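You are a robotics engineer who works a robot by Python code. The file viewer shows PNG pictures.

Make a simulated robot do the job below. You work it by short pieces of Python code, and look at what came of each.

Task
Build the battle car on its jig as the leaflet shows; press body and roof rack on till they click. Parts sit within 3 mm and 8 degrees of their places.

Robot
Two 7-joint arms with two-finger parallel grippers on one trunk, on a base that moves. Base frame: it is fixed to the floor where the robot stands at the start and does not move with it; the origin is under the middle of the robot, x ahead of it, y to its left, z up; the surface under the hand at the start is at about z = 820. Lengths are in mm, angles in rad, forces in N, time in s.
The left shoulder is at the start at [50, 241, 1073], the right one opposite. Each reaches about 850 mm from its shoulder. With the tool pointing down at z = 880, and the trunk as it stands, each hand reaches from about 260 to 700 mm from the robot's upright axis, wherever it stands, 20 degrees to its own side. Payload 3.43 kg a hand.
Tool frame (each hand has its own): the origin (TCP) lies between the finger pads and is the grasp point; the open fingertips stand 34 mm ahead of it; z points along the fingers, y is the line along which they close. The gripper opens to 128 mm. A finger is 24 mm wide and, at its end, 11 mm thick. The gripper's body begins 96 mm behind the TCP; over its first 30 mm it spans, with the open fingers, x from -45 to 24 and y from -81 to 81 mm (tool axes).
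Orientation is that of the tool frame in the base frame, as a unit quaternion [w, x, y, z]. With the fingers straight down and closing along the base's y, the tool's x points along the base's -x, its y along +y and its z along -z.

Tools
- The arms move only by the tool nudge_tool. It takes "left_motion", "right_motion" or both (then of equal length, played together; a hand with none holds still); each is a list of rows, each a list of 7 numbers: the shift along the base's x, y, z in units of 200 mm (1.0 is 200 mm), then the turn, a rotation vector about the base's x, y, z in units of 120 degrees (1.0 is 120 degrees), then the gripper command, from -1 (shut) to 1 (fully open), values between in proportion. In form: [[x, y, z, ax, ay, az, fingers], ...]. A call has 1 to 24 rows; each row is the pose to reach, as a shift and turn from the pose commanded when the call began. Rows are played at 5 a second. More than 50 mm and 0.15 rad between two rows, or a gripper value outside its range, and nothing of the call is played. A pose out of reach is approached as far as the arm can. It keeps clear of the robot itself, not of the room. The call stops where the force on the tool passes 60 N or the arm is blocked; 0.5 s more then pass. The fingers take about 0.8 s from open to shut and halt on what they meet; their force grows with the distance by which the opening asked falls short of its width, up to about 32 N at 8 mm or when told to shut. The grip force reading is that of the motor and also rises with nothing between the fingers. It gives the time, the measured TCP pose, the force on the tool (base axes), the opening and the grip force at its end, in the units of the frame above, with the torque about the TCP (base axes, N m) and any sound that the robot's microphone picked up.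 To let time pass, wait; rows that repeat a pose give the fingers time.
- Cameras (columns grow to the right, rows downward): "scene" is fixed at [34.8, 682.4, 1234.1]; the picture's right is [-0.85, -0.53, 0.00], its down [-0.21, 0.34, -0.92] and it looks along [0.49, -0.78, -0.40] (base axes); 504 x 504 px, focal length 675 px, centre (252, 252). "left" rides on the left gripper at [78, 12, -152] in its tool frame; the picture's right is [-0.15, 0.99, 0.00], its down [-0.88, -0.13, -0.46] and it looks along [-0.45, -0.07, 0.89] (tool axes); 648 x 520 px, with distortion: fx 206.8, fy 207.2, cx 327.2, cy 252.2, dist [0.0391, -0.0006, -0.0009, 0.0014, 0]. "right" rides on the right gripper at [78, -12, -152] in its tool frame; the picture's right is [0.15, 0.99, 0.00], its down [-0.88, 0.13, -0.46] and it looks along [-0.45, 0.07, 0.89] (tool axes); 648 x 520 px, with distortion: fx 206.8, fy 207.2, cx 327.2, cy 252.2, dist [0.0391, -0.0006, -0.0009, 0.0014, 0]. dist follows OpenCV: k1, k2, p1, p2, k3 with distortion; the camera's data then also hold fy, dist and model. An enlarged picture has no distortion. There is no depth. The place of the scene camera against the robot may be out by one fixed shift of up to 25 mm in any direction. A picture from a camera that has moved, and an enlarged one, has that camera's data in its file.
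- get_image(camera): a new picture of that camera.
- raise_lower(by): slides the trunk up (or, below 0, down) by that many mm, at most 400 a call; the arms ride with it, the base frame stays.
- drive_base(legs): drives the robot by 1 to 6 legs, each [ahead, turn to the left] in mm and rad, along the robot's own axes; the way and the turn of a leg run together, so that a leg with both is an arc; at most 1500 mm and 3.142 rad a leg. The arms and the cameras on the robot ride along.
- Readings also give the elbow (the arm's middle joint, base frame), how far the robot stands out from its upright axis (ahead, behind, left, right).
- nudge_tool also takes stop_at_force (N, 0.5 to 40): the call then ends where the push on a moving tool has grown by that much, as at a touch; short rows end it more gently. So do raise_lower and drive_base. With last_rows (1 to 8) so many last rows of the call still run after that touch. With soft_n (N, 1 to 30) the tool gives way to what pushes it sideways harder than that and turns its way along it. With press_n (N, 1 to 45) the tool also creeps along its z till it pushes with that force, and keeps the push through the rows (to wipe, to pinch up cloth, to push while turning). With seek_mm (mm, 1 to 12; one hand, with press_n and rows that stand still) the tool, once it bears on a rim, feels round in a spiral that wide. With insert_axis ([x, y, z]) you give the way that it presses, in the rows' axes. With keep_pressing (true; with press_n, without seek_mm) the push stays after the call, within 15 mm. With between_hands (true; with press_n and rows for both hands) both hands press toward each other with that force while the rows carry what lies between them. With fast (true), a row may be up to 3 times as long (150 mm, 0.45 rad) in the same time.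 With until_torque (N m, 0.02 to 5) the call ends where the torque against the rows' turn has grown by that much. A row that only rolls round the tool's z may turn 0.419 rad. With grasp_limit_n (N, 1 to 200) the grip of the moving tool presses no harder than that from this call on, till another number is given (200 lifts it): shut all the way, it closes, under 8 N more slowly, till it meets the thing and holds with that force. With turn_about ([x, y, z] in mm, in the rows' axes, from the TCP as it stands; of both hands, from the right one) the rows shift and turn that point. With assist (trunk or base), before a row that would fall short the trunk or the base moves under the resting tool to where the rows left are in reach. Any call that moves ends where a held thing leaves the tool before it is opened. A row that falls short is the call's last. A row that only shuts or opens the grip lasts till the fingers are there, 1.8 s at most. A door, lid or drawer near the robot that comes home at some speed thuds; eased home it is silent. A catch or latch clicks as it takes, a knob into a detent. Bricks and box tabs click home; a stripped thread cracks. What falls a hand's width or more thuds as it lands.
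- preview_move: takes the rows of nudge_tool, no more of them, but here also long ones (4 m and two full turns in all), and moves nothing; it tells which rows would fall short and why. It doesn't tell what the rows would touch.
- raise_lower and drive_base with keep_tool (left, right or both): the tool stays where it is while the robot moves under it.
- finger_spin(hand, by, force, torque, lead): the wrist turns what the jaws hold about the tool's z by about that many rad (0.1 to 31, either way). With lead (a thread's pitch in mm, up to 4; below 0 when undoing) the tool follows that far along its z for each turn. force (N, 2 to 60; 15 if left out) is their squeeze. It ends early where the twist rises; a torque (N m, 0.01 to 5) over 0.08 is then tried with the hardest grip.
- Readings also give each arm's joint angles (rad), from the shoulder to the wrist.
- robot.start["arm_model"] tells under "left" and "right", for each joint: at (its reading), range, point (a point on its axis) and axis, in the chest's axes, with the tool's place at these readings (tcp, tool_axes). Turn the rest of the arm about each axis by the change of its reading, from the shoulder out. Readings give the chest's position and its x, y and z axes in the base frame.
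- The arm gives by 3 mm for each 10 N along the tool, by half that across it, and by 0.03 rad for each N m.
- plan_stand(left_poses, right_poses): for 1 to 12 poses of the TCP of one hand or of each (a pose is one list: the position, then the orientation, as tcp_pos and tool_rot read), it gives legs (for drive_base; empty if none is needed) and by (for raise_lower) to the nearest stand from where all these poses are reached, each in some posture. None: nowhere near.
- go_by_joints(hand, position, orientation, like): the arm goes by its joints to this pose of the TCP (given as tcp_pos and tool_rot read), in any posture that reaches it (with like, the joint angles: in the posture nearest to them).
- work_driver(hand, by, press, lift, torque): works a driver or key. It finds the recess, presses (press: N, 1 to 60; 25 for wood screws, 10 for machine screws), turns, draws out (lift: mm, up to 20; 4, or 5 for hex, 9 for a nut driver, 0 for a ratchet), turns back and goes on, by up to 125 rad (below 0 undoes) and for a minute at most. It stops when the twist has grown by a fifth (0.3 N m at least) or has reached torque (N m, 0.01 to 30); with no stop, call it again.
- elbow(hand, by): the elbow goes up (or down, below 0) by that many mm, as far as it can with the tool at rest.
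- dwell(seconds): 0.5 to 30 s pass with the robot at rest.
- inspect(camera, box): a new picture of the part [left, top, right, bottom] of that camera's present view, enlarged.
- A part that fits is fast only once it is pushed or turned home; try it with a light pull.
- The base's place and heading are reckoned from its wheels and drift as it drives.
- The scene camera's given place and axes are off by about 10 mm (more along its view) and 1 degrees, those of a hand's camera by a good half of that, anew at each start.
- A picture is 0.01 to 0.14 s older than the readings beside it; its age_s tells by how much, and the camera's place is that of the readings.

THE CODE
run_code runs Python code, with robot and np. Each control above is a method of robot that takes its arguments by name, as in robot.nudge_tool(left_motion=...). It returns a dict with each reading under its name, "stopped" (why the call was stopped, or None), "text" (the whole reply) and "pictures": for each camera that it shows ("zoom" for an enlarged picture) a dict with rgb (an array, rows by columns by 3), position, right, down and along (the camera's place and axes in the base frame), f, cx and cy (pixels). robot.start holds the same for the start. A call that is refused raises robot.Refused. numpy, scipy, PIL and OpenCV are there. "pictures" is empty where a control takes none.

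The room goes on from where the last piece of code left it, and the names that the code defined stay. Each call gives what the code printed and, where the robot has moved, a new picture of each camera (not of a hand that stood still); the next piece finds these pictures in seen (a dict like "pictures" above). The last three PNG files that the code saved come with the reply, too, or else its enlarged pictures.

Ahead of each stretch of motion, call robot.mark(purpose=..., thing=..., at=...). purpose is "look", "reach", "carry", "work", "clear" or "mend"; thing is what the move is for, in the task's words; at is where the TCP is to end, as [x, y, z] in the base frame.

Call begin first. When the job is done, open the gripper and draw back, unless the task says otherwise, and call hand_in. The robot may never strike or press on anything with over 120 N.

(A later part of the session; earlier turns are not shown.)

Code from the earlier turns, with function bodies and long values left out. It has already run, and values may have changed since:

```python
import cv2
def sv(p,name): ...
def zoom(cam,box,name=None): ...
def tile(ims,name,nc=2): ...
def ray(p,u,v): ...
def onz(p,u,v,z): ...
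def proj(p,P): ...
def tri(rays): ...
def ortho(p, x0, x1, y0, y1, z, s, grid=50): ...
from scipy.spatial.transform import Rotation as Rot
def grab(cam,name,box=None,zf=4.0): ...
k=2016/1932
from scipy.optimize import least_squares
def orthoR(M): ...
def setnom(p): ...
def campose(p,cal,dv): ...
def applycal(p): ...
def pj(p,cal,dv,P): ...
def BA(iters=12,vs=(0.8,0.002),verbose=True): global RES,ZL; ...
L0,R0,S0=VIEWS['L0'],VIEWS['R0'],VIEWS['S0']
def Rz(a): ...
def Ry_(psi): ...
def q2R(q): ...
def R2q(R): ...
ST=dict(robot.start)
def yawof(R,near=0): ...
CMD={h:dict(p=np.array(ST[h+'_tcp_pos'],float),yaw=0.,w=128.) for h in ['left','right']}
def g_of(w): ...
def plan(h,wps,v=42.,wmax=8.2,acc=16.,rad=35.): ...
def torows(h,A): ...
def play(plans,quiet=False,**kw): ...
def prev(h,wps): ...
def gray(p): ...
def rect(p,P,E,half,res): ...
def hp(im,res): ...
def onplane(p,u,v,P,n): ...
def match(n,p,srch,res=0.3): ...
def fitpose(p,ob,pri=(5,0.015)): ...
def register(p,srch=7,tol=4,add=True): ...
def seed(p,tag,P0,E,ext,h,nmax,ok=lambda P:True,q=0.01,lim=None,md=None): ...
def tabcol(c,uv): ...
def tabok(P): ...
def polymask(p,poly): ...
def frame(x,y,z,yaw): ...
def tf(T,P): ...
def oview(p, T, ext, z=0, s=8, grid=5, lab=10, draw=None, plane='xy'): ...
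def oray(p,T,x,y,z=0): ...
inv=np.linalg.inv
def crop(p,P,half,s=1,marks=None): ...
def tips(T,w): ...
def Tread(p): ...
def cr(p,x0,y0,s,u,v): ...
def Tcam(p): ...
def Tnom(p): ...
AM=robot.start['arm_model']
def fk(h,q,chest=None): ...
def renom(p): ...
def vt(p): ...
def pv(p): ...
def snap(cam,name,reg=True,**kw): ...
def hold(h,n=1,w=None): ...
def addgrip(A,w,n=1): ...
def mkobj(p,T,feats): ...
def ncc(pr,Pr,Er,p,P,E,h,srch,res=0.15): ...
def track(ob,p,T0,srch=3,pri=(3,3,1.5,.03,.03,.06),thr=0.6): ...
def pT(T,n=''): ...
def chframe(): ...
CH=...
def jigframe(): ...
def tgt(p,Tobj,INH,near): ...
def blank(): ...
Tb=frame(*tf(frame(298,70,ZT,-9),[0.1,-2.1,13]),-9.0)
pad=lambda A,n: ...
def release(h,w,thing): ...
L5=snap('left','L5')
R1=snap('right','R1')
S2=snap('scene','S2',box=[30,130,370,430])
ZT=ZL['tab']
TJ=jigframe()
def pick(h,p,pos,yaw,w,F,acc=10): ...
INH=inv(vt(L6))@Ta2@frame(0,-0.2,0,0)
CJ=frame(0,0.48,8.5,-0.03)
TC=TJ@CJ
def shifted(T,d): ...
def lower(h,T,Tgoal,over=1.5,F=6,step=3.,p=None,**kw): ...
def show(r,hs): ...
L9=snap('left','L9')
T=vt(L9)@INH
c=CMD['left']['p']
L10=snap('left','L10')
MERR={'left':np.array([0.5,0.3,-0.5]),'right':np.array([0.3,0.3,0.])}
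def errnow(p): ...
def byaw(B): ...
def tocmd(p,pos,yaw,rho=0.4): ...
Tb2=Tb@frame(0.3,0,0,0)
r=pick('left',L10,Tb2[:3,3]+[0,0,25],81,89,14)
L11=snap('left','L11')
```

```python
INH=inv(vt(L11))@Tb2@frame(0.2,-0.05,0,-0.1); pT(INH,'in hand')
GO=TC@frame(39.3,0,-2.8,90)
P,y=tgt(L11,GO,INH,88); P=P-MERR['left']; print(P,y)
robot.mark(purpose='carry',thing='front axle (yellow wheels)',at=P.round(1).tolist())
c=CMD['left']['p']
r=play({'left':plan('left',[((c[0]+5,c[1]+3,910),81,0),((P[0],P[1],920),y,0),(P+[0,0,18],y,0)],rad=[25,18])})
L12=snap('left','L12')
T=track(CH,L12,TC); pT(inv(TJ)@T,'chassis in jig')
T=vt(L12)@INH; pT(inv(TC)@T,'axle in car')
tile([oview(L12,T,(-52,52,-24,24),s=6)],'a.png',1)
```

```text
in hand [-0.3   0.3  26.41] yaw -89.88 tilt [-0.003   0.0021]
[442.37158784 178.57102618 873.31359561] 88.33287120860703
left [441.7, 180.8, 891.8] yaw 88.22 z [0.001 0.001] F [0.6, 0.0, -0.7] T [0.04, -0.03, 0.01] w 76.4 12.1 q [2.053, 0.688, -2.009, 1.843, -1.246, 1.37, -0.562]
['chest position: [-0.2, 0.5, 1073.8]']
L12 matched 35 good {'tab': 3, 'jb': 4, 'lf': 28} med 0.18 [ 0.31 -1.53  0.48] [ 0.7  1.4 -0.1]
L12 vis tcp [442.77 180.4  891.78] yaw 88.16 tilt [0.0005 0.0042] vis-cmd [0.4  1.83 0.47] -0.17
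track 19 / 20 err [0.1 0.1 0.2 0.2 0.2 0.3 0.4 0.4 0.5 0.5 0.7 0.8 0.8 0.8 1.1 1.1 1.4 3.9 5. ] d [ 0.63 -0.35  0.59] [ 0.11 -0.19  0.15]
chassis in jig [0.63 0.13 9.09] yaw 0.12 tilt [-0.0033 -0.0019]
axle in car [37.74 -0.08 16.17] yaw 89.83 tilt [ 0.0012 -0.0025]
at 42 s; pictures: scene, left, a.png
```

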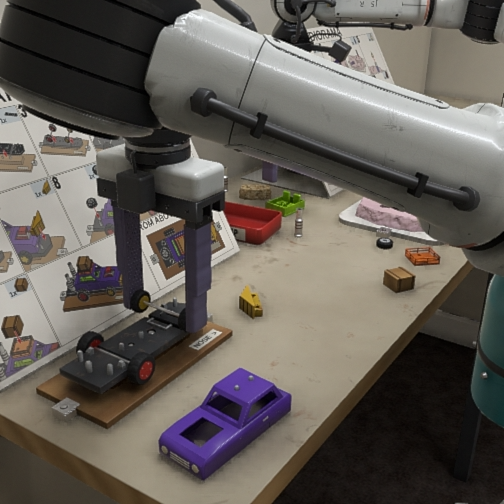

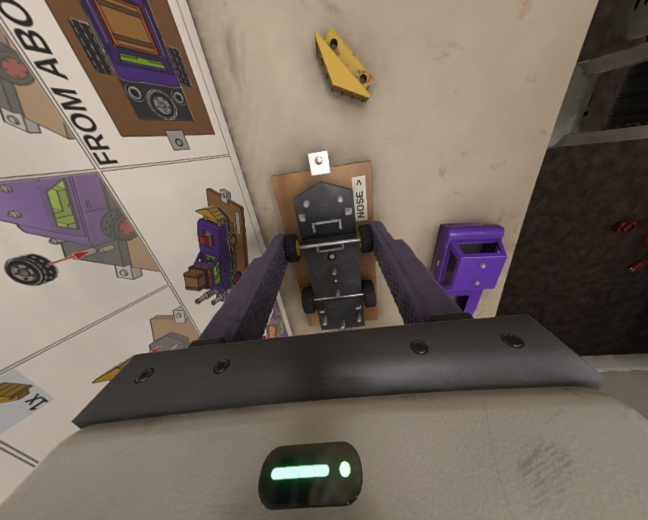

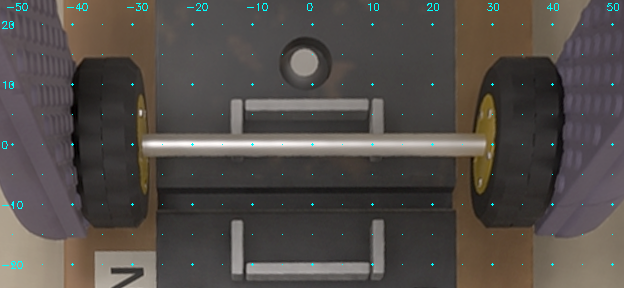

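```python
Tc_=track(CH,L12,TC)
r=lower('left',T,shifted(Tc_@frame(39.3,0,-2.8,90),[-0.5,1.0,0]),F=7,over=1.5)
L13=snap('left','L13',box=[160,60,486,370]); Tc_=track(CH,L13,TC); pT(inv(TJ)@Tc_,'chassis in jig'); T=vt(L13)@INH; pT(inv(Tc_)@T,'axle in car')
tile([oview(L13,Tc_@frame(39.3,0,-2.8,90),(-52,52,-24,24),s=8)],'a.png',1)
```

```text
track 19 / 20 err [0.1 0.1 0.2 0.2 0.2 0.3 0.4 0.4 0.5 0.5 0.7 0.8 0.8 0.8 1.1 1.1 1.4 3.9 5. ] d [ 0.63 -0.35  0.59] [ 0.11 -0.19  0.15]
lower [ -0.73  -1.19 -18.25] dyaw 0.33
left [440.9, 178.1, 872.5] yaw 88.70 z [-0.001  0.004] F [-0.8, 0.8, 4.9] T [-0.06, 0.32, -0.02] w 76.4 11.6 q [2.018, 0.682, -2.025, 1.852, -1.278, 1.335, -0.538]
['chest position: [-0.3, 0.4, 1073.8]']
aim [441.6 177.4 871.6  88.7   0. ]
L13 matched 14 good {'tab': 2, 'jb': 3, 'lf': 9} med 0.31 [-0.02  0.09  0.27] [-2.7 -0.9 -0.4]
L13 vis tcp [441.83 178.54 872.72] yaw 88.65 tilt [0.0015 0.0017] vis-cmd [0.19 1.16 1.16] -0.01
track 12 / 20 err [0.2 0.2 0.4 0.6 0.6 0.6 0.8 0.8 1.  1.1 1.6 1.7] d [ 0.51 -0.2   0.69] [-0.19 -0.19  0.28]
chassis in jig [0.51 0.28 9.19] yaw 0.25 tilt [-0.0033  0.0033]
axle in car [39.17 -0.91 -3.71] yaw 90.04 tilt [ 0.0019 -0.0069]
at 49 s; pictures: scene, left, a.png
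```

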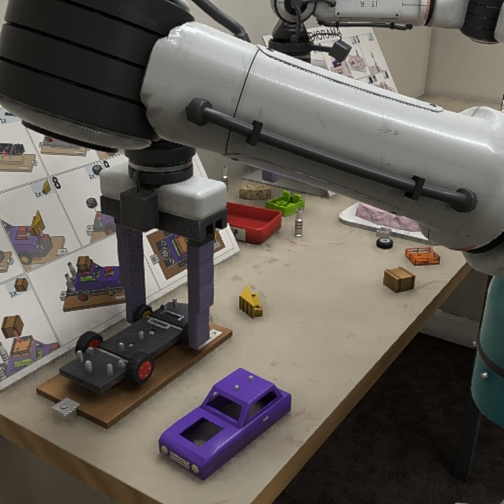

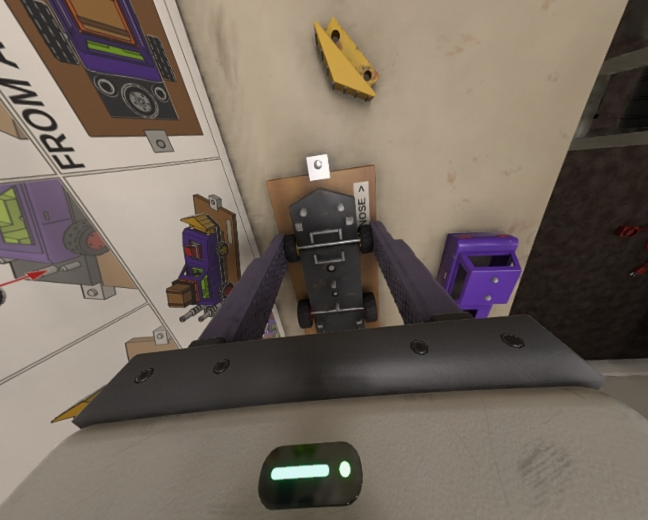

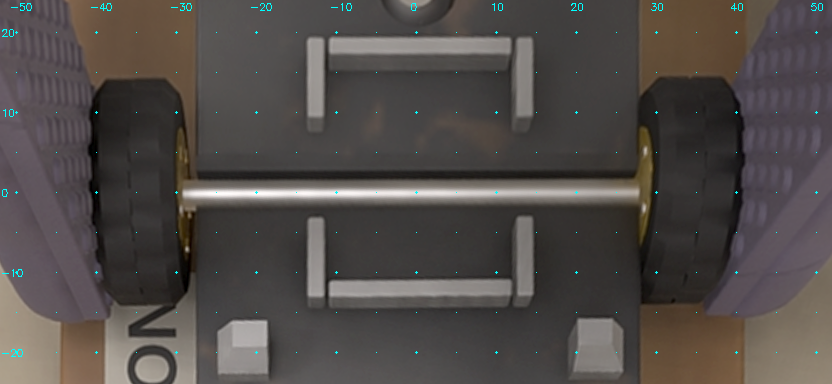

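```python
r=release('left',90,'front axle'); assert r['left_gripper_width']>85
c=CMD['left']['p']
robot.mark(purpose='clear',thing='front axle',at=[305,262,930])
r=play({'left':plan('left',[((c[0],c[1],926),88,90),((305,262,930),83,88)],rad=[22])})
L14=snap('left','L14'); BA(verbose=['L14','L12','L13','R1','R0']); TJ=jigframe(); ZT=ZL['tab']
Tc_=track(CH,L14,TJ@CJ); pT(inv(TJ)@Tc_,'chassis in jig')
mk=tips(vt(R1),74)
tile([crop(R1,mk.mean(0),(280,110),2,mk),crop(S2,mk.mean(0),(140,70),4,mk)],'a.png',1)
```

```text
left [442.3, 178.4, 870.7] yaw 88.70 z [0.    0.003] F [0.4, -0.3, 0.0] T [-0.01, 0.0, -0.02] w 90.7 0.1 q [2.016, 0.684, -2.026, 1.857, -1.285, 1.33, -0.532]
['chest position: [-0.1, 0.5, 1073.7]']
left [305.4, 260.9, 929.8] yaw 83.11 z [-0.    -0.003] F [0.1, 0.2, 1.1] T [0.03, 0.03, -0.01] w 87.4 0.0 q [2.281, 1.189, -1.974, 2.351, -1.206, 1.583, -0.578]
['chest position: [-0.2, 0.5, 1073.9]']
L14 matched 34 good {'tab': 8, 'jb': 4, 'lf': 22} med 0.18 [-0.67 -0.65 -0.23] [ 0.8 -0.5  0.4]
L14 vis tcp [305.52 260.99 929.04] yaw 83.09 tilt [ 0.0001 -0.002 ] vis-cmd [ 0.52 -1.01 -0.96] 0.09
left [0.23 0.06 0.25] [ 2.4 -3.5 -3.2  0.6  0.1] sd [0.3 0.5 0.6] [0.7 0.9 1.4 0.8 0.2]
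right [ 0.63  1.23 -6.96] [-5.3  1.5 -5.9 -0.  -0.1] sd [0.8 0.9 1.1] [1.7 1.6 1.9 1.8 0.5]
scene [4.57 9.73 8.18] [ -9.7  13.2 -11.4  -0.5   0.1] sd [1.1 0.8 1.8] [0.5 1.4 0.7 1.8 0.7]
L14 34 med px 0.10 [-0.3 -0.2 -0.2] [0.8 0.  0.7]
L12 35 med px 0.13 [ 0.4 -1.   0.5] [ 0.1  1.1 -0.2]
L13 14 med px 0.33 [0.2 0.2 0.2] [-1.1 -1.   0. ]
R1 34 med px 0.08 [0.  0.2 0.6] [ 0.2 -0.  -0.1]
R0 96 med px 0.22 [-0.1 -0.2 -0.3] [-0.2 -0.2  0.3]
{'jb': 827.83, 'bl': 840.85, 'ch': 827.51, 'rack': 831.29, 'st': 863.66, 'tab': 819.67}
track 15 / 20 err [0.1 0.3 0.3 0.4 0.4 0.4 0.4 0.5 0.6 0.6 0.8 0.8 0.9 1.  1.3] d [ 0.23 -0.35  0.06] [-0.33  0.16  0.41]
chassis in jig [0.23 0.13 8.56] yaw 0.38 tilt [0.0028 0.0057]
at 53 s; pictures: scene, left, a.png
```

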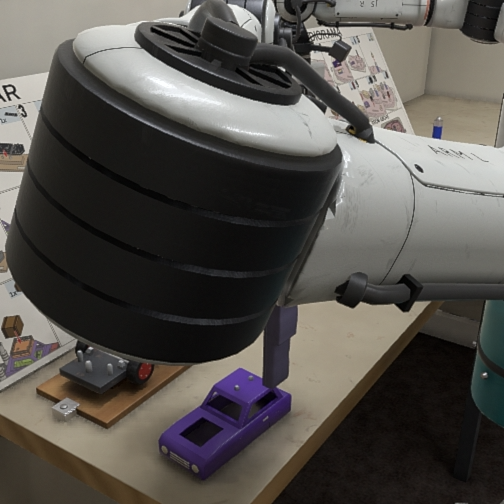

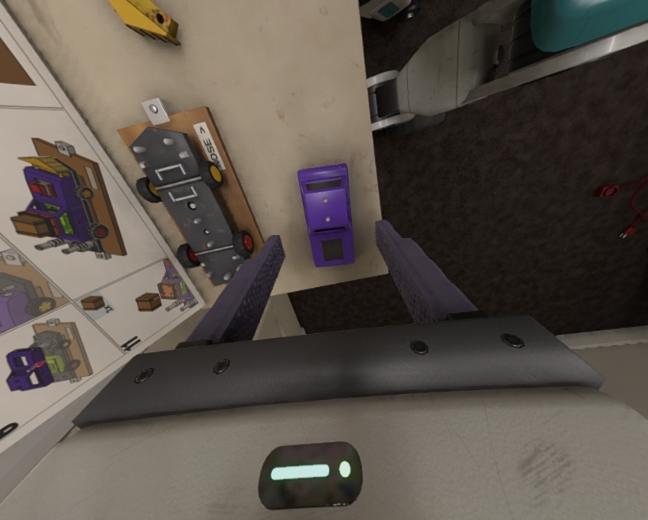

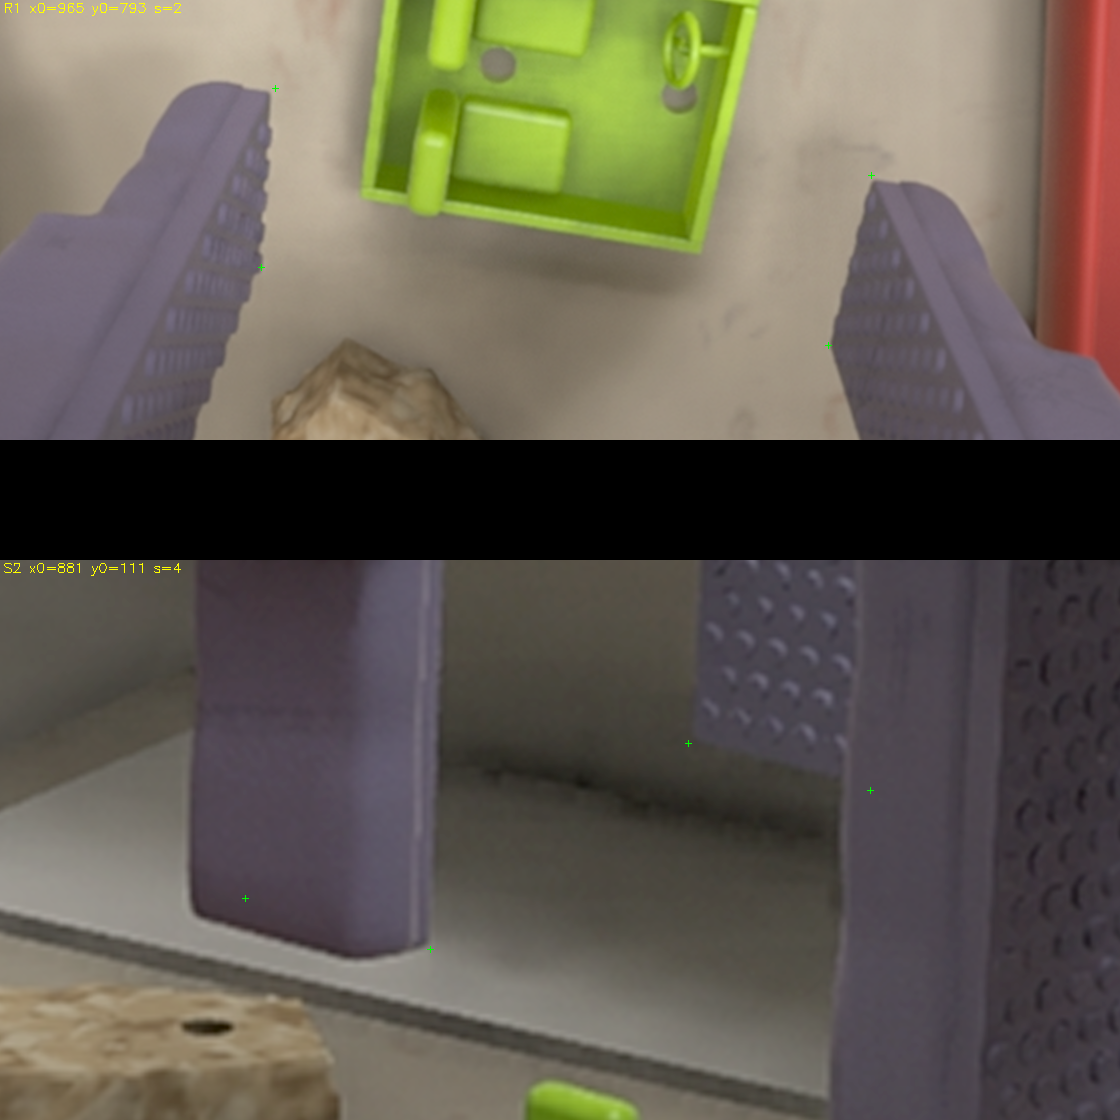

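```python
pl=seen['left']; print('cord',[onz(pl,u,v,0).round(0) for u,v in [(605,190),(622,235)]],'wall',[onz(pl,u,v,0).round(0) for u,v in [(570,337),(646,328)]],'wheel',onz(pl,385,100,150).round(0))
Tt=frame(*tf(frame(540.7,-265,ZT,81),[-0.8,-0.1,0]),79.7)
tile([oview(R1,Tt,(-32,32,-26,26),z=16,s=9),oview(L5,Tt,(-32,32,-26,26),z=16,s=9),oview(R1,Tt,(-32,32,-26,26),z=2,s=9),oview(S0,Tt,(-32,32,-26,26),z=16,s=9)],'a.png',2)
for q4 in (0.035,0.3,0.5,0.8):
    q=list(AM['right']['at']);q[3]=q4;T_=fk('right',q);print(q4,np.linalg.norm(T_[:3,3]-236*T_[:3,2]-[50,-241.1,0]))
```

```text
cord [array([-945.,  747.,    0.]), array([-1092.,  1030.,     0.])] wall [array([-1014.,  1795.,     0.]), array([-1428.,  1803.,     0.])] wheel [ 47. 104. 150.]
0.035 610.6684968739456
0.3 609.183363021202
0.5 600.9846217713241
0.8 577.4727551585357
at 53 s; pictures: a.png
```

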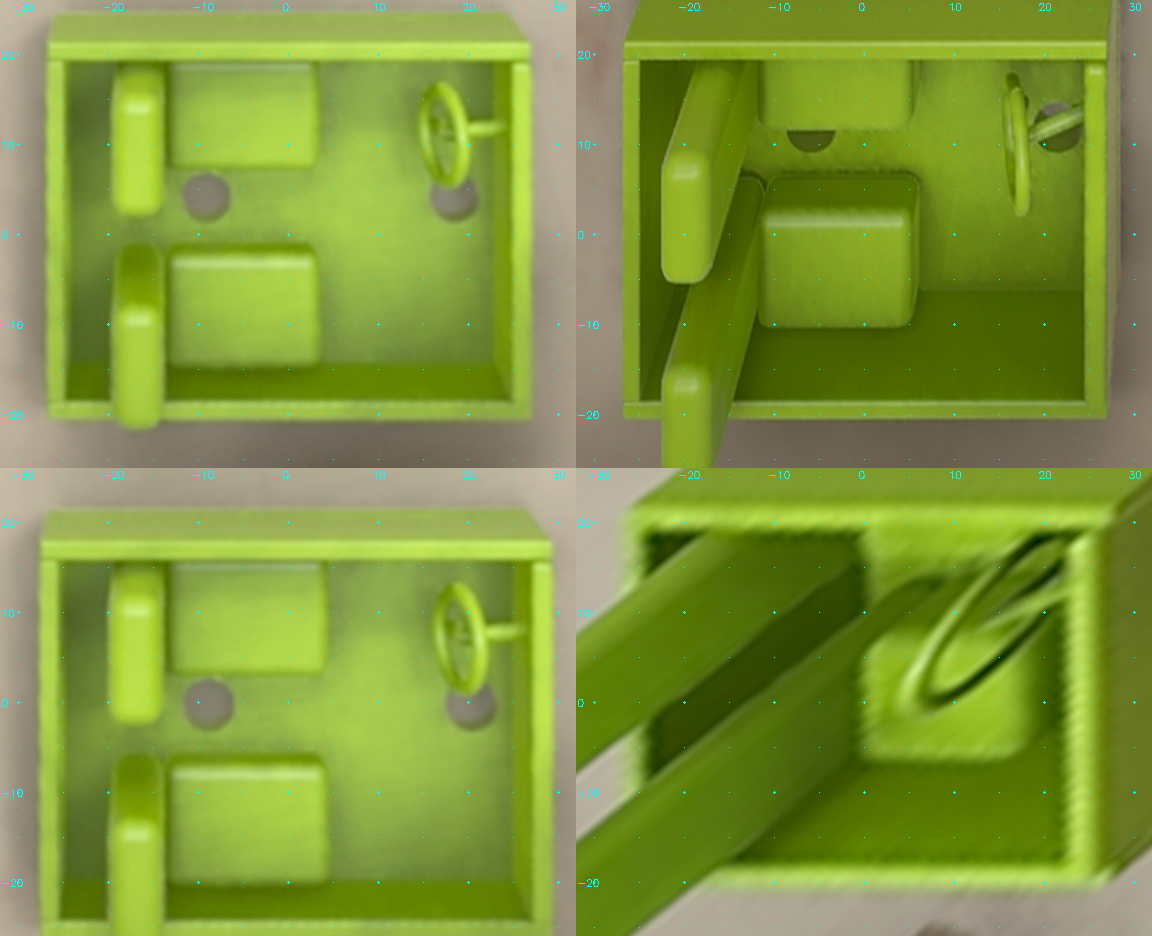

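```python
Tt=frame(*tf(Tt,[0.1,0.35,0]),79.7)
Tl=vt(L0)
for uv in [(2020,1215),(505,1365),(2080,1178),(2190,1265),(2312,1400)]:
    print('rail',tf(inv(Tl),onplane(L0,*uv,tf(Tl,[0,0,-96]),Tl[:3,2])).round(1))
sm=lambda p,s:cv2.resize(p['rgb'],None,fx=s,fy=s,interpolation=cv2.INTER_AREA)
Tr=vt(R1); box=tf(Tr,[[x,y,z] for x in(-45,24) for y in(-81,81) for z in(-96,-126)])
tile([sm(R1,0.5)],'a.png',1)
import glob; print(sorted(glob.glob('*scene*'))[-20:])
```

```text
rail [ 22.9  64.5 -96. ]
rail [ 23.2 -64.1 -96. ]
rail [ 26.1  68.  -96. ]
rail [ 15.3  79.6 -96. ]
rail [ -4.   96.6 -96. ]
['scene0.png']
at 53 s; pictures: a.png
```

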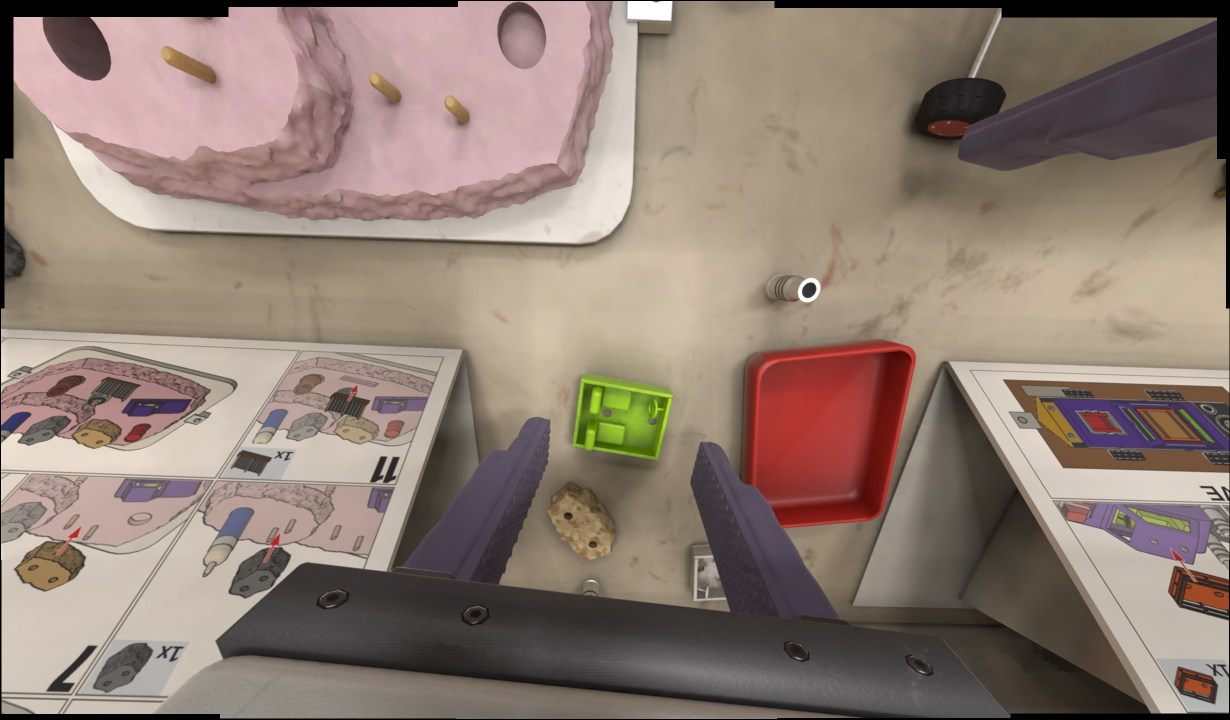

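```python
TUB=mkobj(R1,Tt,[(sx*25.8,sy*20,16,3) for sx in(-1,1) for sy in(-1,1)]+[(-9,0,3.7,3.6),(20,0,3.7,3.6),(2,-4,9,3),(17,12,17,4)])
robot.mark(purpose='reach',thing='green seat tub',at=(Tt[:3,3]+[0,0,38]).round(1).tolist())
r=pick('right',R1,Tt[:3,3]+[0,0,38.5],-10.3,65,16)
R2=snap('right','R2'); T=track(TUB,R2,Tt,pri=(3,3,.3,.01,.01,.06)); INH=inv(vt(R2))@T; pT(INH,'in hand')
tile([oview(R2,T,(-32,32,-26,26),z=16,s=8),oview(R2,T,(-32,32,-26,26),z=3.7,s=8)],'a.png',2)
```

```text
pick [ 540.  -265.9  858.2] -10.41
right [541.0, -265.6, 857.7] yaw -10.21 z [-0.004  0.004] F [-0.6, 0.4, -0.1] T [0.05, -0.01, -0.02] w 53.0 14.8 q [1.782, 0.724, -1.838, 1.4, -1.389, 1.473, -2.316]
['chest position: [-0.2, 0.5, 1073.9]']
R2 matched 17 good {'tab': 12, 'lf': 4} med 0.16 [-0.15  0.14  0.31] [-0.3 -1.2  0.1]
R2 vis tcp [ 541.24 -265.17  857.98] yaw -10.19 tilt [-0.0018  0.0041] vis-cmd [ 1.2   0.73 -0.21] 0.22
track 7 / 8 err [0.1 0.2 0.3 0.4 0.4 0.5 2. ] d [ 0.58 -0.05  0.  ] [-0.32  0.05  0.1 ]
in hand [ 0.64 -0.18 38.31] yaw 90.01 tilt [0.0082 0.0046]
at 55 s; pictures: scene, right, a.png
```

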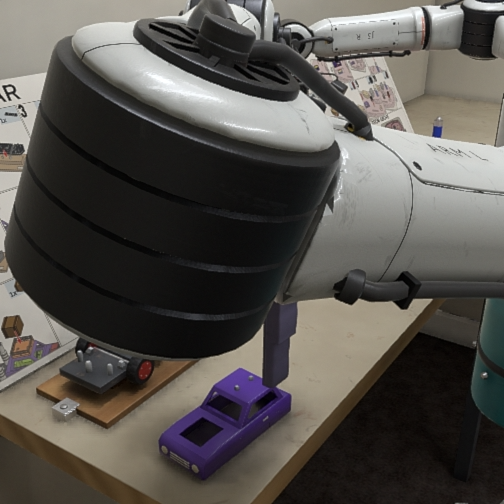

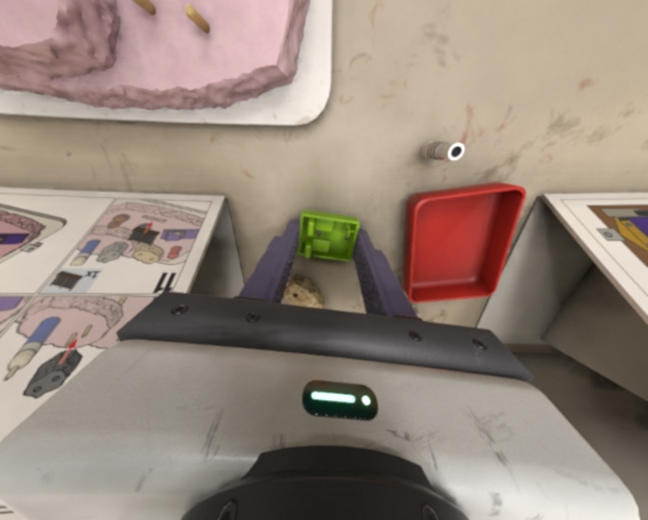

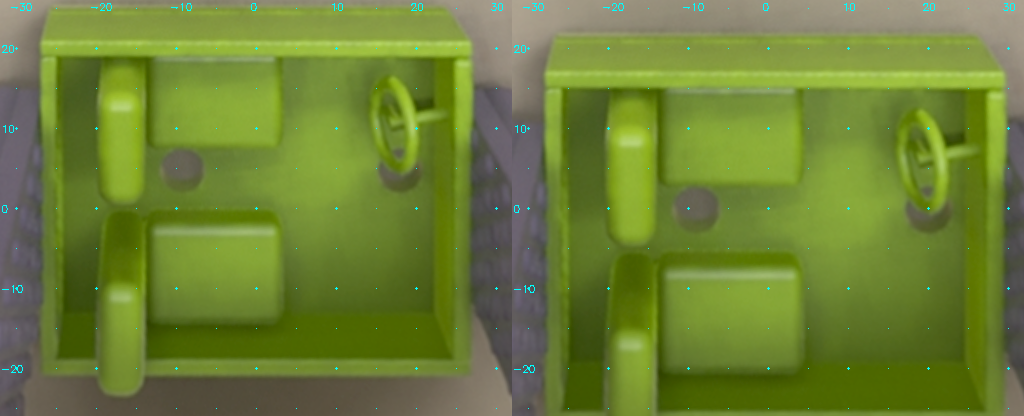

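```python
print(ST['left_elbow'],ST['right_elbow'],ST['stands out'])
print('bolt',tri([ray(R0,2230,158),ray(S0,1855*k,1443*k)]))
for nm,p,uv in (('L5',L5,(592,328)),('L5',L5,(630,185)),('L10',L10,(535,203))):
    q=dict(seen['left']);q.update({a:p[a] for a in('position','right','down','along')})
    print(nm,tri([ray(q,*uv),ray(R0,2230,158)]),tri([ray(q,*uv),ray(R0,1795,62)]))
ps=lambda p,y:[*map(float,p),*R2q(Ry_(y))]
print(robot.plan_stand(right_poses=[ps((444,239,900),-181.7),ps((385,-565,880),0),ps((466,287,925),-91.7),ps((680,-289,880),-90)],left_poses=[ps((305,262,870),83),ps((343,-212,860),45),ps((445,293,890),88)])['text'])
A=plan('right',[((538,-262,935),-22,0),((436,-68,935),-150,0)],rad=[30]); print(len(A),robot.preview_move(right_motion=torows('right',A))['text']); blank()
```

```text
[158.8, 521.7, 1153.8] [293.1, -431.6, 1119.6] [589.0, 280.0, 586.0, 501.0]
bolt (array([125.541072  ,  95.57517286, 849.53313247]), [3.279791304110822, 3.2797913041108835])
L5 (array([139.25512966,  75.08028109, 873.91969055]), [0.7040002467510403, 0.7040002467510251]) (array([ 223.46153449, -101.01203134,  980.47958662]), [42.01846401210904, 42.018464012109014])
L5 (array([216.94486594, -85.99897225, 986.13335098]), [54.526787602113366, 54.5267876021133]) (array([139.03386375, -77.57286687, 872.0522021 ]), [0.20501032678262052, 0.20501032678272782])
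L10 (array([138.71793686,  77.39147302, 872.26616495]), [0.23622990806764652, 0.2362299080675901]) (array([163.63443576, -16.27818459, 904.67553023]), [71.80840788963233, 71.80840788963236])
legs: None
by: None
20 every row is in reach
at 55 s; pictures: scene, z.png
```

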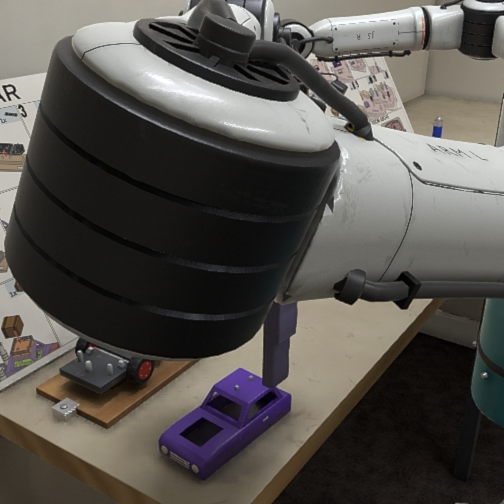

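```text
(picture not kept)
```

```python
def ik(h,p,yaw,th=0,bxy=(0,0),cz=1073.8,R=None,seeds=3):
    C=frame(*bxy,cz,th); T=np.eye(4);T[:3,:3]=Ry_(yaw) if R is None else R;T[:3,3]=p;T=inv(C)@T
    rg=np.array(AM[h]['range']); best=None; rs=np.random.RandomState(0)
    for s in range(seeds):
        q0=np.array([1.95,0.4,-1.9,1.5,-1.3,1.4,0.])+rs.randn(7)*0.2*(s>0); q0[6]=[0,-2,2][s%3]
        def f(q):
            F=fk(h,q); m=np.minimum(q-rg[:,0],rg[:,1]-q); m[3]=min(q[3]-0.35,rg[3,1]-q[3])
            return np.r_[F[:3,3]-T[:3,3],300*Rot.from_matrix(F[:3,:3]@T[:3,:3].T).as_rotvec(),np.maximum(0,0.25-m)*6,0.5*(q[2]+1.9)]
        o=least_squares(f,np.clip(q0,rg[:,0]+.01,rg[:,1]-.01),bounds=(rg[:,0],rg[:,1]),max_nfev=60)
        if best is None or o.cost<best.cost: best=o
    return best.x,np.linalg.norm(best.fun[:6])
P_=[('tub place','right',(444,239,900),-181.7),('eng pick','right',(385,-565,880),-90),('st place','right',(465,285,925),-91.7),('st2 pick','right',(680,-289,880),-90),('spare R','right',(343,-212,858),-90),('spare pl R','right',(445,293,900),-91.7),('rack R','right',(280,-197,858),-45),('crate R','right',(278,-98,862),-45),('roof R','right',(444,235,960),-91.7),
('body L','left',(305,262,870),83),('ram L','left',(410,55,860),45),('spare L','left',(343,-212,858),45),('rack L','left',(280,-197,858),45),('crate L','left',(278,-98,862),45)]
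for n,h,p,y in P_:
    s=''
    for th in (0,15,22,28):
        q,e=ik(h,p,y,th); s+=' | %d: e%.0f j2 %.2f j3 %.2f j4 %.2f j7 %.1f'%(th,e,q[1],q[2],q[3],q[6])
    print('%-11s'%n,s)
blank()
```

```text
tub place    | 0: e48 j2 -0.40 j3 -1.57 j4 0.89 j7 1.3 | 15: e0 j2 -0.25 j3 -1.61 j4 0.87 j7 1.4 | 22: e0 j2 -0.08 j3 -1.90 j4 1.08 j7 1.5 | 28: e0 j2 0.09 j3 -1.90 j4 1.24 j7 1.6
eng pick     | 0: e0 j2 1.51 j3 -1.90 j4 1.53 j7 -1.6 | 15: e0 j2 1.96 j3 -1.52 j4 1.65 j7 -1.6 | 22: e0 j2 2.16 j3 -1.47 j4 1.67 j7 -1.7 | 28: e0 j2 2.32 j3 -1.45 j4 1.66 j7 -1.7
st place     | 0: e89 j2 -0.40 j3 -1.57 j4 0.87 j7 -0.3 | 15: e21 j2 -0.40 j3 -1.57 j4 0.57 j7 -0.3 | 22: e0 j2 -0.30 j3 -1.61 j4 0.58 j7 -0.3 | 28: e0 j2 -0.11 j3 -1.90 j4 0.85 j7 -0.2
st2 pick     | 0: e17 j2 0.14 j3 -1.68 j4 0.14 j7 -1.6 | 15: e0 j2 0.77 j3 -1.90 j4 0.82 j7 -1.3 | 22: e0 j2 1.02 j3 -1.90 j4 1.02 j7 -1.2 | 28: e0 j2 1.23 j3 -1.90 j4 1.15 j7 -1.2
spare R      | 0: e0 j2 0.98 j3 -1.90 j4 2.27 j7 -0.3 | 15: e0 j2 1.42 j3 -1.90 j4 2.49 j7 -0.3 | 22: e15 j2 1.65 j3 -2.32 j4 2.51 j7 -0.3 | 28: e30 j2 1.84 j3 -1.96 j4 2.51 j7 -0.4
spare pl R   | 0: e88 j2 -0.40 j3 -1.57 j4 0.94 j7 -0.2 | 15: e19 j2 -0.40 j3 -1.57 j4 0.64 j7 -0.2 | 22: e0 j2 -0.30 j3 -1.61 j4 0.68 j7 -0.2 | 28: e0 j2 -0.12 j3 -1.90 j4 0.91 j7 -0.1
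rack R       | 0: e0 j2 1.00 j3 -1.75 j4 2.48 j7 2.2 | 15: e43 j2 1.26 j3 -2.33 j4 2.51 j7 -1.0 | 22: e65 j2 1.53 j3 -2.33 j4 2.51 j7 -1.0 | 28: e81 j2 1.81 j3 -2.17 j4 2.51 j7 -1.1
crate R      | 0: e0 j2 0.54 j3 -1.90 j4 2.36 j7 -0.6 | 15: e14 j2 0.62 j3 -2.32 j4 2.51 j7 -0.6 | 22: e38 j2 0.75 j3 -2.33 j4 2.51 j7 -0.6 | 28: e58 j2 0.89 j3 -2.34 j4 2.51 j7 -0.5
roof R       | 0: e49 j2 -0.40 j3 -1.57 j4 0.85 j7 -0.3 | 15: e0 j2 -0.26 j3 -1.61 j4 0.80 j7 -0.2 | 22: e0 j2 -0.08 j3 -1.90 j4 1.03 j7 -0.1 | 28: e0 j2 0.08 j3 -1.91 j4 1.20 j7 -0.0
body L       | 0: e0 j2 1.23 j3 -1.90 j4 2.40 j7 -0.5 | 15: e0 j2 0.81 j3 -1.90 j4 2.17 j7 -0.7 | 22: e0 j2 0.64 j3 -1.90 j4 2.05 j7 -0.7 | 28: e0 j2 0.49 j3 -1.90 j4 1.95 j7 -0.8
ram L        | 0: e0 j2 0.37 j3 -1.90 j4 1.82 j7 -1.0 | 15: e0 j2 0.02 j3 -1.90 j4 1.54 j7 -1.2 | 22: e0 j2 -0.12 j3 -1.86 j4 1.40 j7 -1.3 | 28: e0 j2 -0.22 j3 -1.60 j4 1.28 j7 -1.3
spare L      | 0: e10 j2 -0.40 j3 -1.57 j4 1.18 j7 2.4 | 15: e77 j2 -0.40 j3 -1.57 j4 1.36 j7 2.3 | 22: e106 j2 -0.40 j3 -1.57 j4 1.44 j7 2.2 | 28: e131 j2 -0.40 j3 -1.57 j4 1.50 j7 2.2
rack L       | 0: e1 j2 -0.40 j3 -1.57 j4 1.39 j7 2.6 | 15: e62 j2 -0.40 j3 -1.57 j4 1.52 j7 2.4 | 22: e89 j2 -0.40 j3 -1.57 j4 1.58 j7 2.4 | 28: e111 j2 -0.40 j3 -1.57 j4 1.64 j7 2.3
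crate L      | 0: e0 j2 -0.15 j3 -1.86 j4 1.81 j7 -0.6 | 15: e0 j2 -0.34 j3 -1.58 j4 1.61 j7 2.5 | 22: e11 j2 -0.40 j3 -1.57 j4 1.58 j7 2.4 | 28: e33 j2 -0.40 j3 -1.57 j4 1.61 j7 2.3
at 55 s; pictures: z.png
```

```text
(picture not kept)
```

```python
TC=TJ@frame(0.3,0.25,8.6,0.3)
GO=TC@frame(-20.5,0,0,0); P,y=tgt(R2,GO,INH,-182); print(P,y)
robot.mark(purpose='carry',thing='green seat tub',at=P.round(1).tolist())
r=play({'right':A})
def drive(legs):
    b0=np.array(ST['robot x, y, heading']); r=robot.drive_base(legs=legs); ST.update(r); b1=np.array(r['robot x, y, heading'])
    D=frame(*b1[:2],0,np.degrees(b1[2]))@inv(frame(*b0[:2],0,np.degrees(b0[2])))
    for h in CMD: CMD[h]=dict(p=tf(D,CMD[h]['p']),yaw=CMD[h]['yaw']+np.degrees(b1[2]-b0[2]),w=CMD[h]['w'])
    show(r,['left','right']); print(b0,b1,CMD); return r
assert not r['stopped']
r=drive([[0,np.radians(23)]]); blank()
```

```text
[443.4747347  238.95027937 887.76366763] -181.4925461396822
right [436.2, -67.7, 935.6] yaw -149.73 z [ 0.002 -0.006] F [0.1, 0.7, -0.1] T [-0.03, -0.01, 0.02] w 53.0 14.8 q [2.119, 0.367, -1.943, 1.693, -1.077, 1.381, 0.654]
['chest position: [-0.2, 0.5, 1073.3]']
left [181.2, 357.5, 928.8] yaw 105.85 z [-0.001 -0.002] F [-0.1, 0.1, -0.1] T [0.02, 0.03, -0.01] w 87.4 0.0 q [2.281, 1.187, -1.972, 2.349, -1.204, 1.585, -0.578]
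right [429.1, 103.7, 936.6] yaw -127.28 z [ 0.003 -0.005] F [-0.2, 0.4, 0.2] T [-0.02, 0.0, -0.02] w 53.0 15.2 q [2.119, 0.367, -1.943, 1.695, -1.079, 1.381, 0.654]
['chest position: [-0.1, 0.3, 1073.3]']
[ 1.7   -1.     0.008] [-2.5    2.6    0.396] {'left': {'p': array([178.75212759, 360.80044144, 930.        ]), 'yaw': np.float64(105.23076245107595), 'w': np.float64(88.0)}, 'right': {'p': array([424.86606789, 104.8923947 , 935.        ]), 'yaw': np.float64(-127.76923754892405), 'w': np.float64(0.0)}}
at 61 s; pictures: scene, right, left, z.png
```

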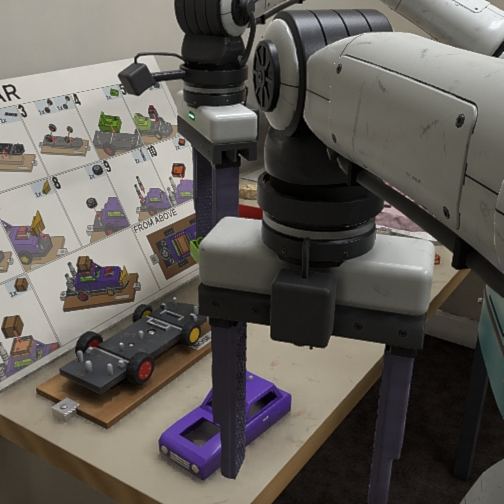

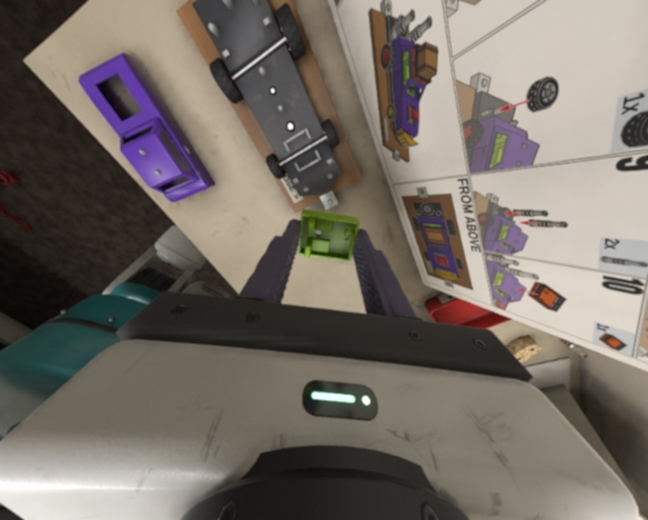

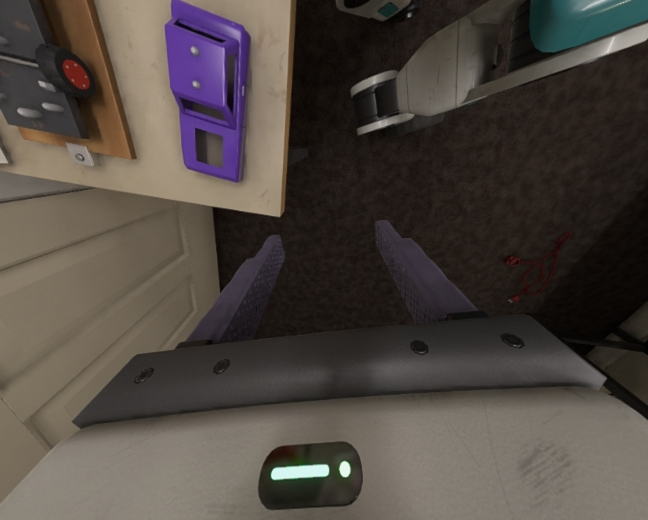

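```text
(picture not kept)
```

```python
print(ST['chest position'],ST['chest axes'])
b0=np.array([1.7,-1,0.008]);b1=np.array([-2.5,2.6,0.396]); D=frame(*b1[:2],0,np.degrees(b1[2]))@inv(frame(*b0[:2],0,np.degrees(b0[2])))
ca=ST['chest axes']; th=np.degrees(np.arctan2(ca[0][1],ca[0][0])); D2=frame(0,0,0,th)@inv(D)
for h in CMD: CMD[h]=dict(p=tf(D2,CMD[h]['p']),yaw=CMD[h]['yaw']+byaw(D2),w=CMD[h]['w'])
print(th,CMD)
R3=snap('right','R3',reg=False); R3['loose']=8; register(R3,srch=14); pv(R3)
def Bof(p):
    T=np.eye(4);T[:3,:3],T[:3,3]=p['read']; V=vt(p); a=yawof(V[:3,:3],p['cmd']['yaw'])-yawof(T[:3,:3],p['cmd']['yaw'])
    return frame(*(V[:3,3]-Rz(a)@T[:3,3])[:2],0,a)
pT(Bof(R3),'B')
Tc_=track(CH,R3,TC); pT(inv(TJ)@Tc_,'chassis in jig'); T=track(TUB,R3,vt(R3)@INH,pri=(2,2,.5,.01,.01,.03)); blank()
```

```text
[-0.1, 0.3, 1073.3] [[0.9232, 0.3843, 0.0], [-0.3843, 0.9232, 0.0003], [0.0001, -0.0002, 1.0]]
22.600472381926007 {'left': {'p': array([180.89078111, 359.09264168, 930.        ]), 'yaw': np.float64(105.60047238192601), 'w': np.float64(88.0)}, 'right': {'p': array([428.65087276, 104.77799998, 935.        ]), 'yaw': np.float64(-127.39952761807399), 'w': np.float64(0.0)}}
R3 matched 62 good {'tab': 7, 'jb': 2, 'lf': 51} med 0.21 [ 0.47 -1.14 -0.57] [ 0.5 -0.1 -2.1]
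R3 vis tcp [429.56 102.32 935.55] yaw -127.35 tilt [ 0.0021 -0.004 ] vis-cmd [ 0.91 -2.45  0.55] 0.05
B [ 0.13 -0.08  0.  ] yaw -0.12 tilt [ 0. -0.]
track 14 / 20 err [0.1 0.1 0.2 0.2 0.2 0.2 0.4 0.4 0.6 0.7 0.8 1.1 1.4 2.3] d [-0.04 -0.09  0.08] [ 0.3   0.25 -0.13]
chassis in jig [0.26 0.16 8.68] yaw 0.17 tilt [ 0.0044 -0.0052]
track 3 / 8 err [0.3 0.4 0.9] d [-0.2  -0.22 -0.18] [-0.13  0.2  -0.17]
at 61 s; pictures: z.png
```

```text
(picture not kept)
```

```python
BNOW=frame(0.1,-0.1,0,-0.12)
TUB=mkobj(R2,vt(R2)@INH,[(sx*24.2,sy*18.5,16,2.2) for sx in(-1,1) for sy in(-1,1)]+[(3,-4,9,3),(3,4,9,3),(-13,-4,9,2.5),(3,-16,9,2.5),(17,12,17,4),(-17,-3,28,3),(-17,4,28,3)])
A=plan('right',[((P[0],P[1],925),y,0),(P+[-0.5,0.8,13],y,0)],rad=[14]); print(robot.preview_move(right_motion=torows('right',A))['text'])
r=play({'right':A})
R4=snap('right','R4')
Tc_=track(CH,R4,TC,pri=(2,2,.3,.003,.003,.03)); pT(inv(TJ)@Tc_,'chassis in jig'); T=track(TUB,R4,vt(R4)@INH,pri=(2,2,.5,.01,.01,.03)); pT(inv(Tc_)@T,'tub in car')
tile([oview(R4,T,(-32,32,-26,26),z=16,s=8),oview(R4,Tc_,(-95,95,-33,33),z=0,s=5)],'a.png',1)
```

```text
every row is in reach
right [441.8, 239.9, 904.3] yaw -181.15 z [-0.    -0.006] F [0.1, 0.9, -0.4] T [-0.01, -0.02, 0.02] w 53.0 15.2 q [1.991, -0.101, -2.037, 1.091, -0.951, 1.368, 1.436]
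['chest position: [-0.2, 0.4, 1073.3]']
R4 matched 55 good {'tab': 17, 'lf': 38} med 0.23 [ 0.55 -0.23 -0.37] [-0.4  0.  -0.7]
R4 vis tcp [443.43 238.05 902.78] yaw -181.20 tilt [-0.0015 -0.0062] vis-cmd [ 0.45 -1.7   2.01] 0.29
track 14 / 20 err [0.1 0.1 0.2 0.5 0.5 0.6 0.7 1.1 1.3 1.4 1.4 2.5 3.2 3.9] d [ 0.02 -0.07 -0.04] [ 0.2   0.14 -0.18]
chassis in jig [0.32 0.18 8.56] yaw 0.12 tilt [ 0.0025 -0.0035]
track 11 / 11 err [0.4 0.5 0.5 0.6 0.7 0.9 0.9 1.2 1.4 2.5 3.5] d [-0.07 -0.13  0.33] [-0.39 -0.2   0.25]
tub in car [-19.48  -0.14  15.33] yaw 0.72 tilt [-0.0077  0.0198]
at 64 s; pictures: scene, right, a.png
```

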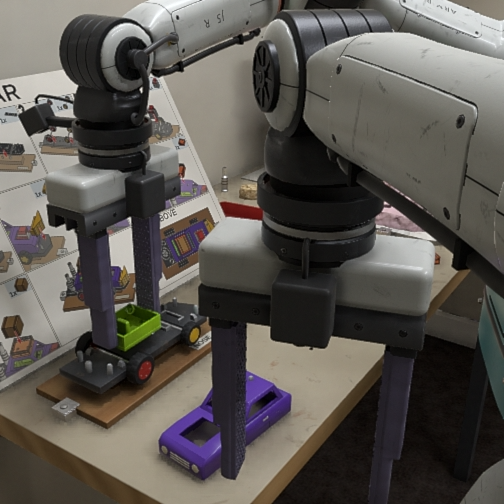

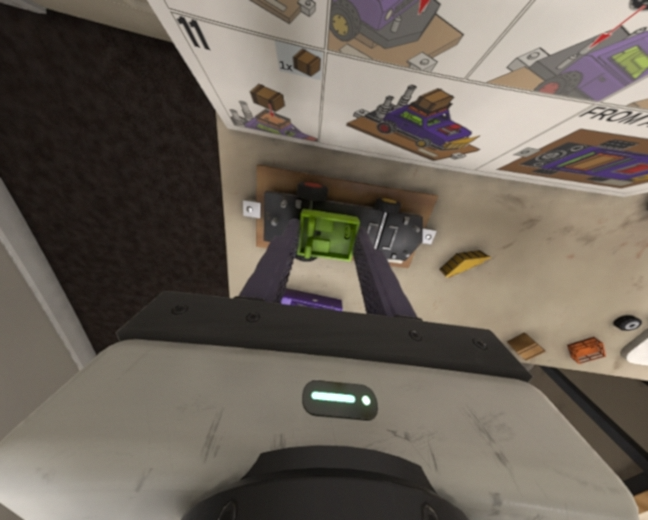

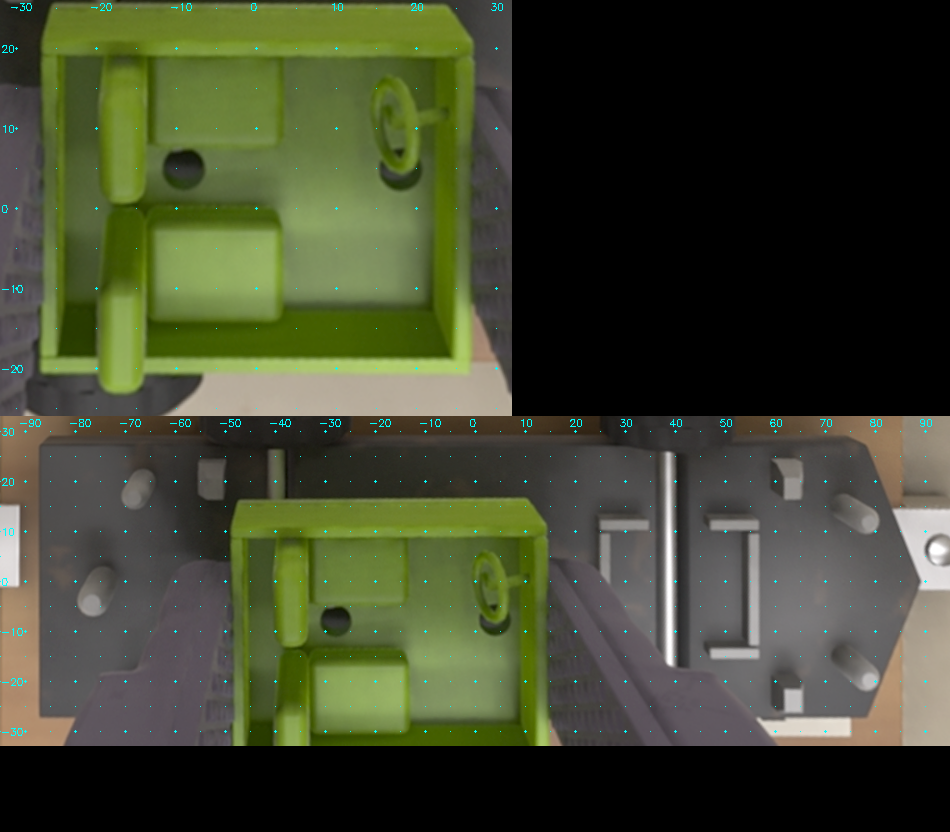

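```python
CJ=frame(0.3,0.18,8.6,0.18); TC=TJ@CJ; GO=TC@frame(-20.5,0,0,0)
T=vt(R4)@INH; pT(inv(TC)@T,'tub in car')
r=lower('right',T,GO,F=6,over=1.5)
R5=snap('right','R5'); T=track(TUB,R5,vt(R5)@INH,pri=(2,2,1,.02,.02,.03)); pT(inv(TC)@T,'tub in car')
tile([oview(R5,GO,(-32,32,-26,26),z=3.7,s=8),zoom('scene',[70,290,200,400])['rgb']],'a.png',2)
```

```text
tub in car [-19.36  -0.05  15.01] yaw 0.41 tilt [-0.0017  0.0095]
lower [  0.08   1.14 -15.01] dyaw -0.41
right [443.1, 238.6, 887.3] yaw -181.49 z [ 0.002 -0.004] F [-1.2, -0.5, 5.4] T [-0.04, -0.09, 0.0] w 53.0 15.1 q [1.969, -0.105, -2.049, 1.096, -0.967, 1.34, 1.452]
['chest position: [-0.6, 0.3, 1073.4]']
aim [ 443.1  240.9  884.3 -181.9    0. ]
R5 matched 40 good {'tab': 10, 'lf': 30} med 0.22 [-0.28  0.92  0.76] [ 0.8 -0.4 -1.4]
R5 vis tcp [443.82 239.17 888.  ] yaw -181.72 tilt [ 0.0005 -0.0044] vis-cmd [ 0.77 -1.72  3.74] 0.18
track 11 / 11 err [0.3 0.4 0.4 0.8 0.8 0.9 1.  1.2 1.2 3.3 3.3] d [-0.15 -0.02  0.66] [-0.46 -0.02  0.3 ]
tub in car [-20.71   0.38   0.89] yaw 0.19 tilt [-0.0001  0.0155]
at 65 s; pictures: scene, right, a.png
```

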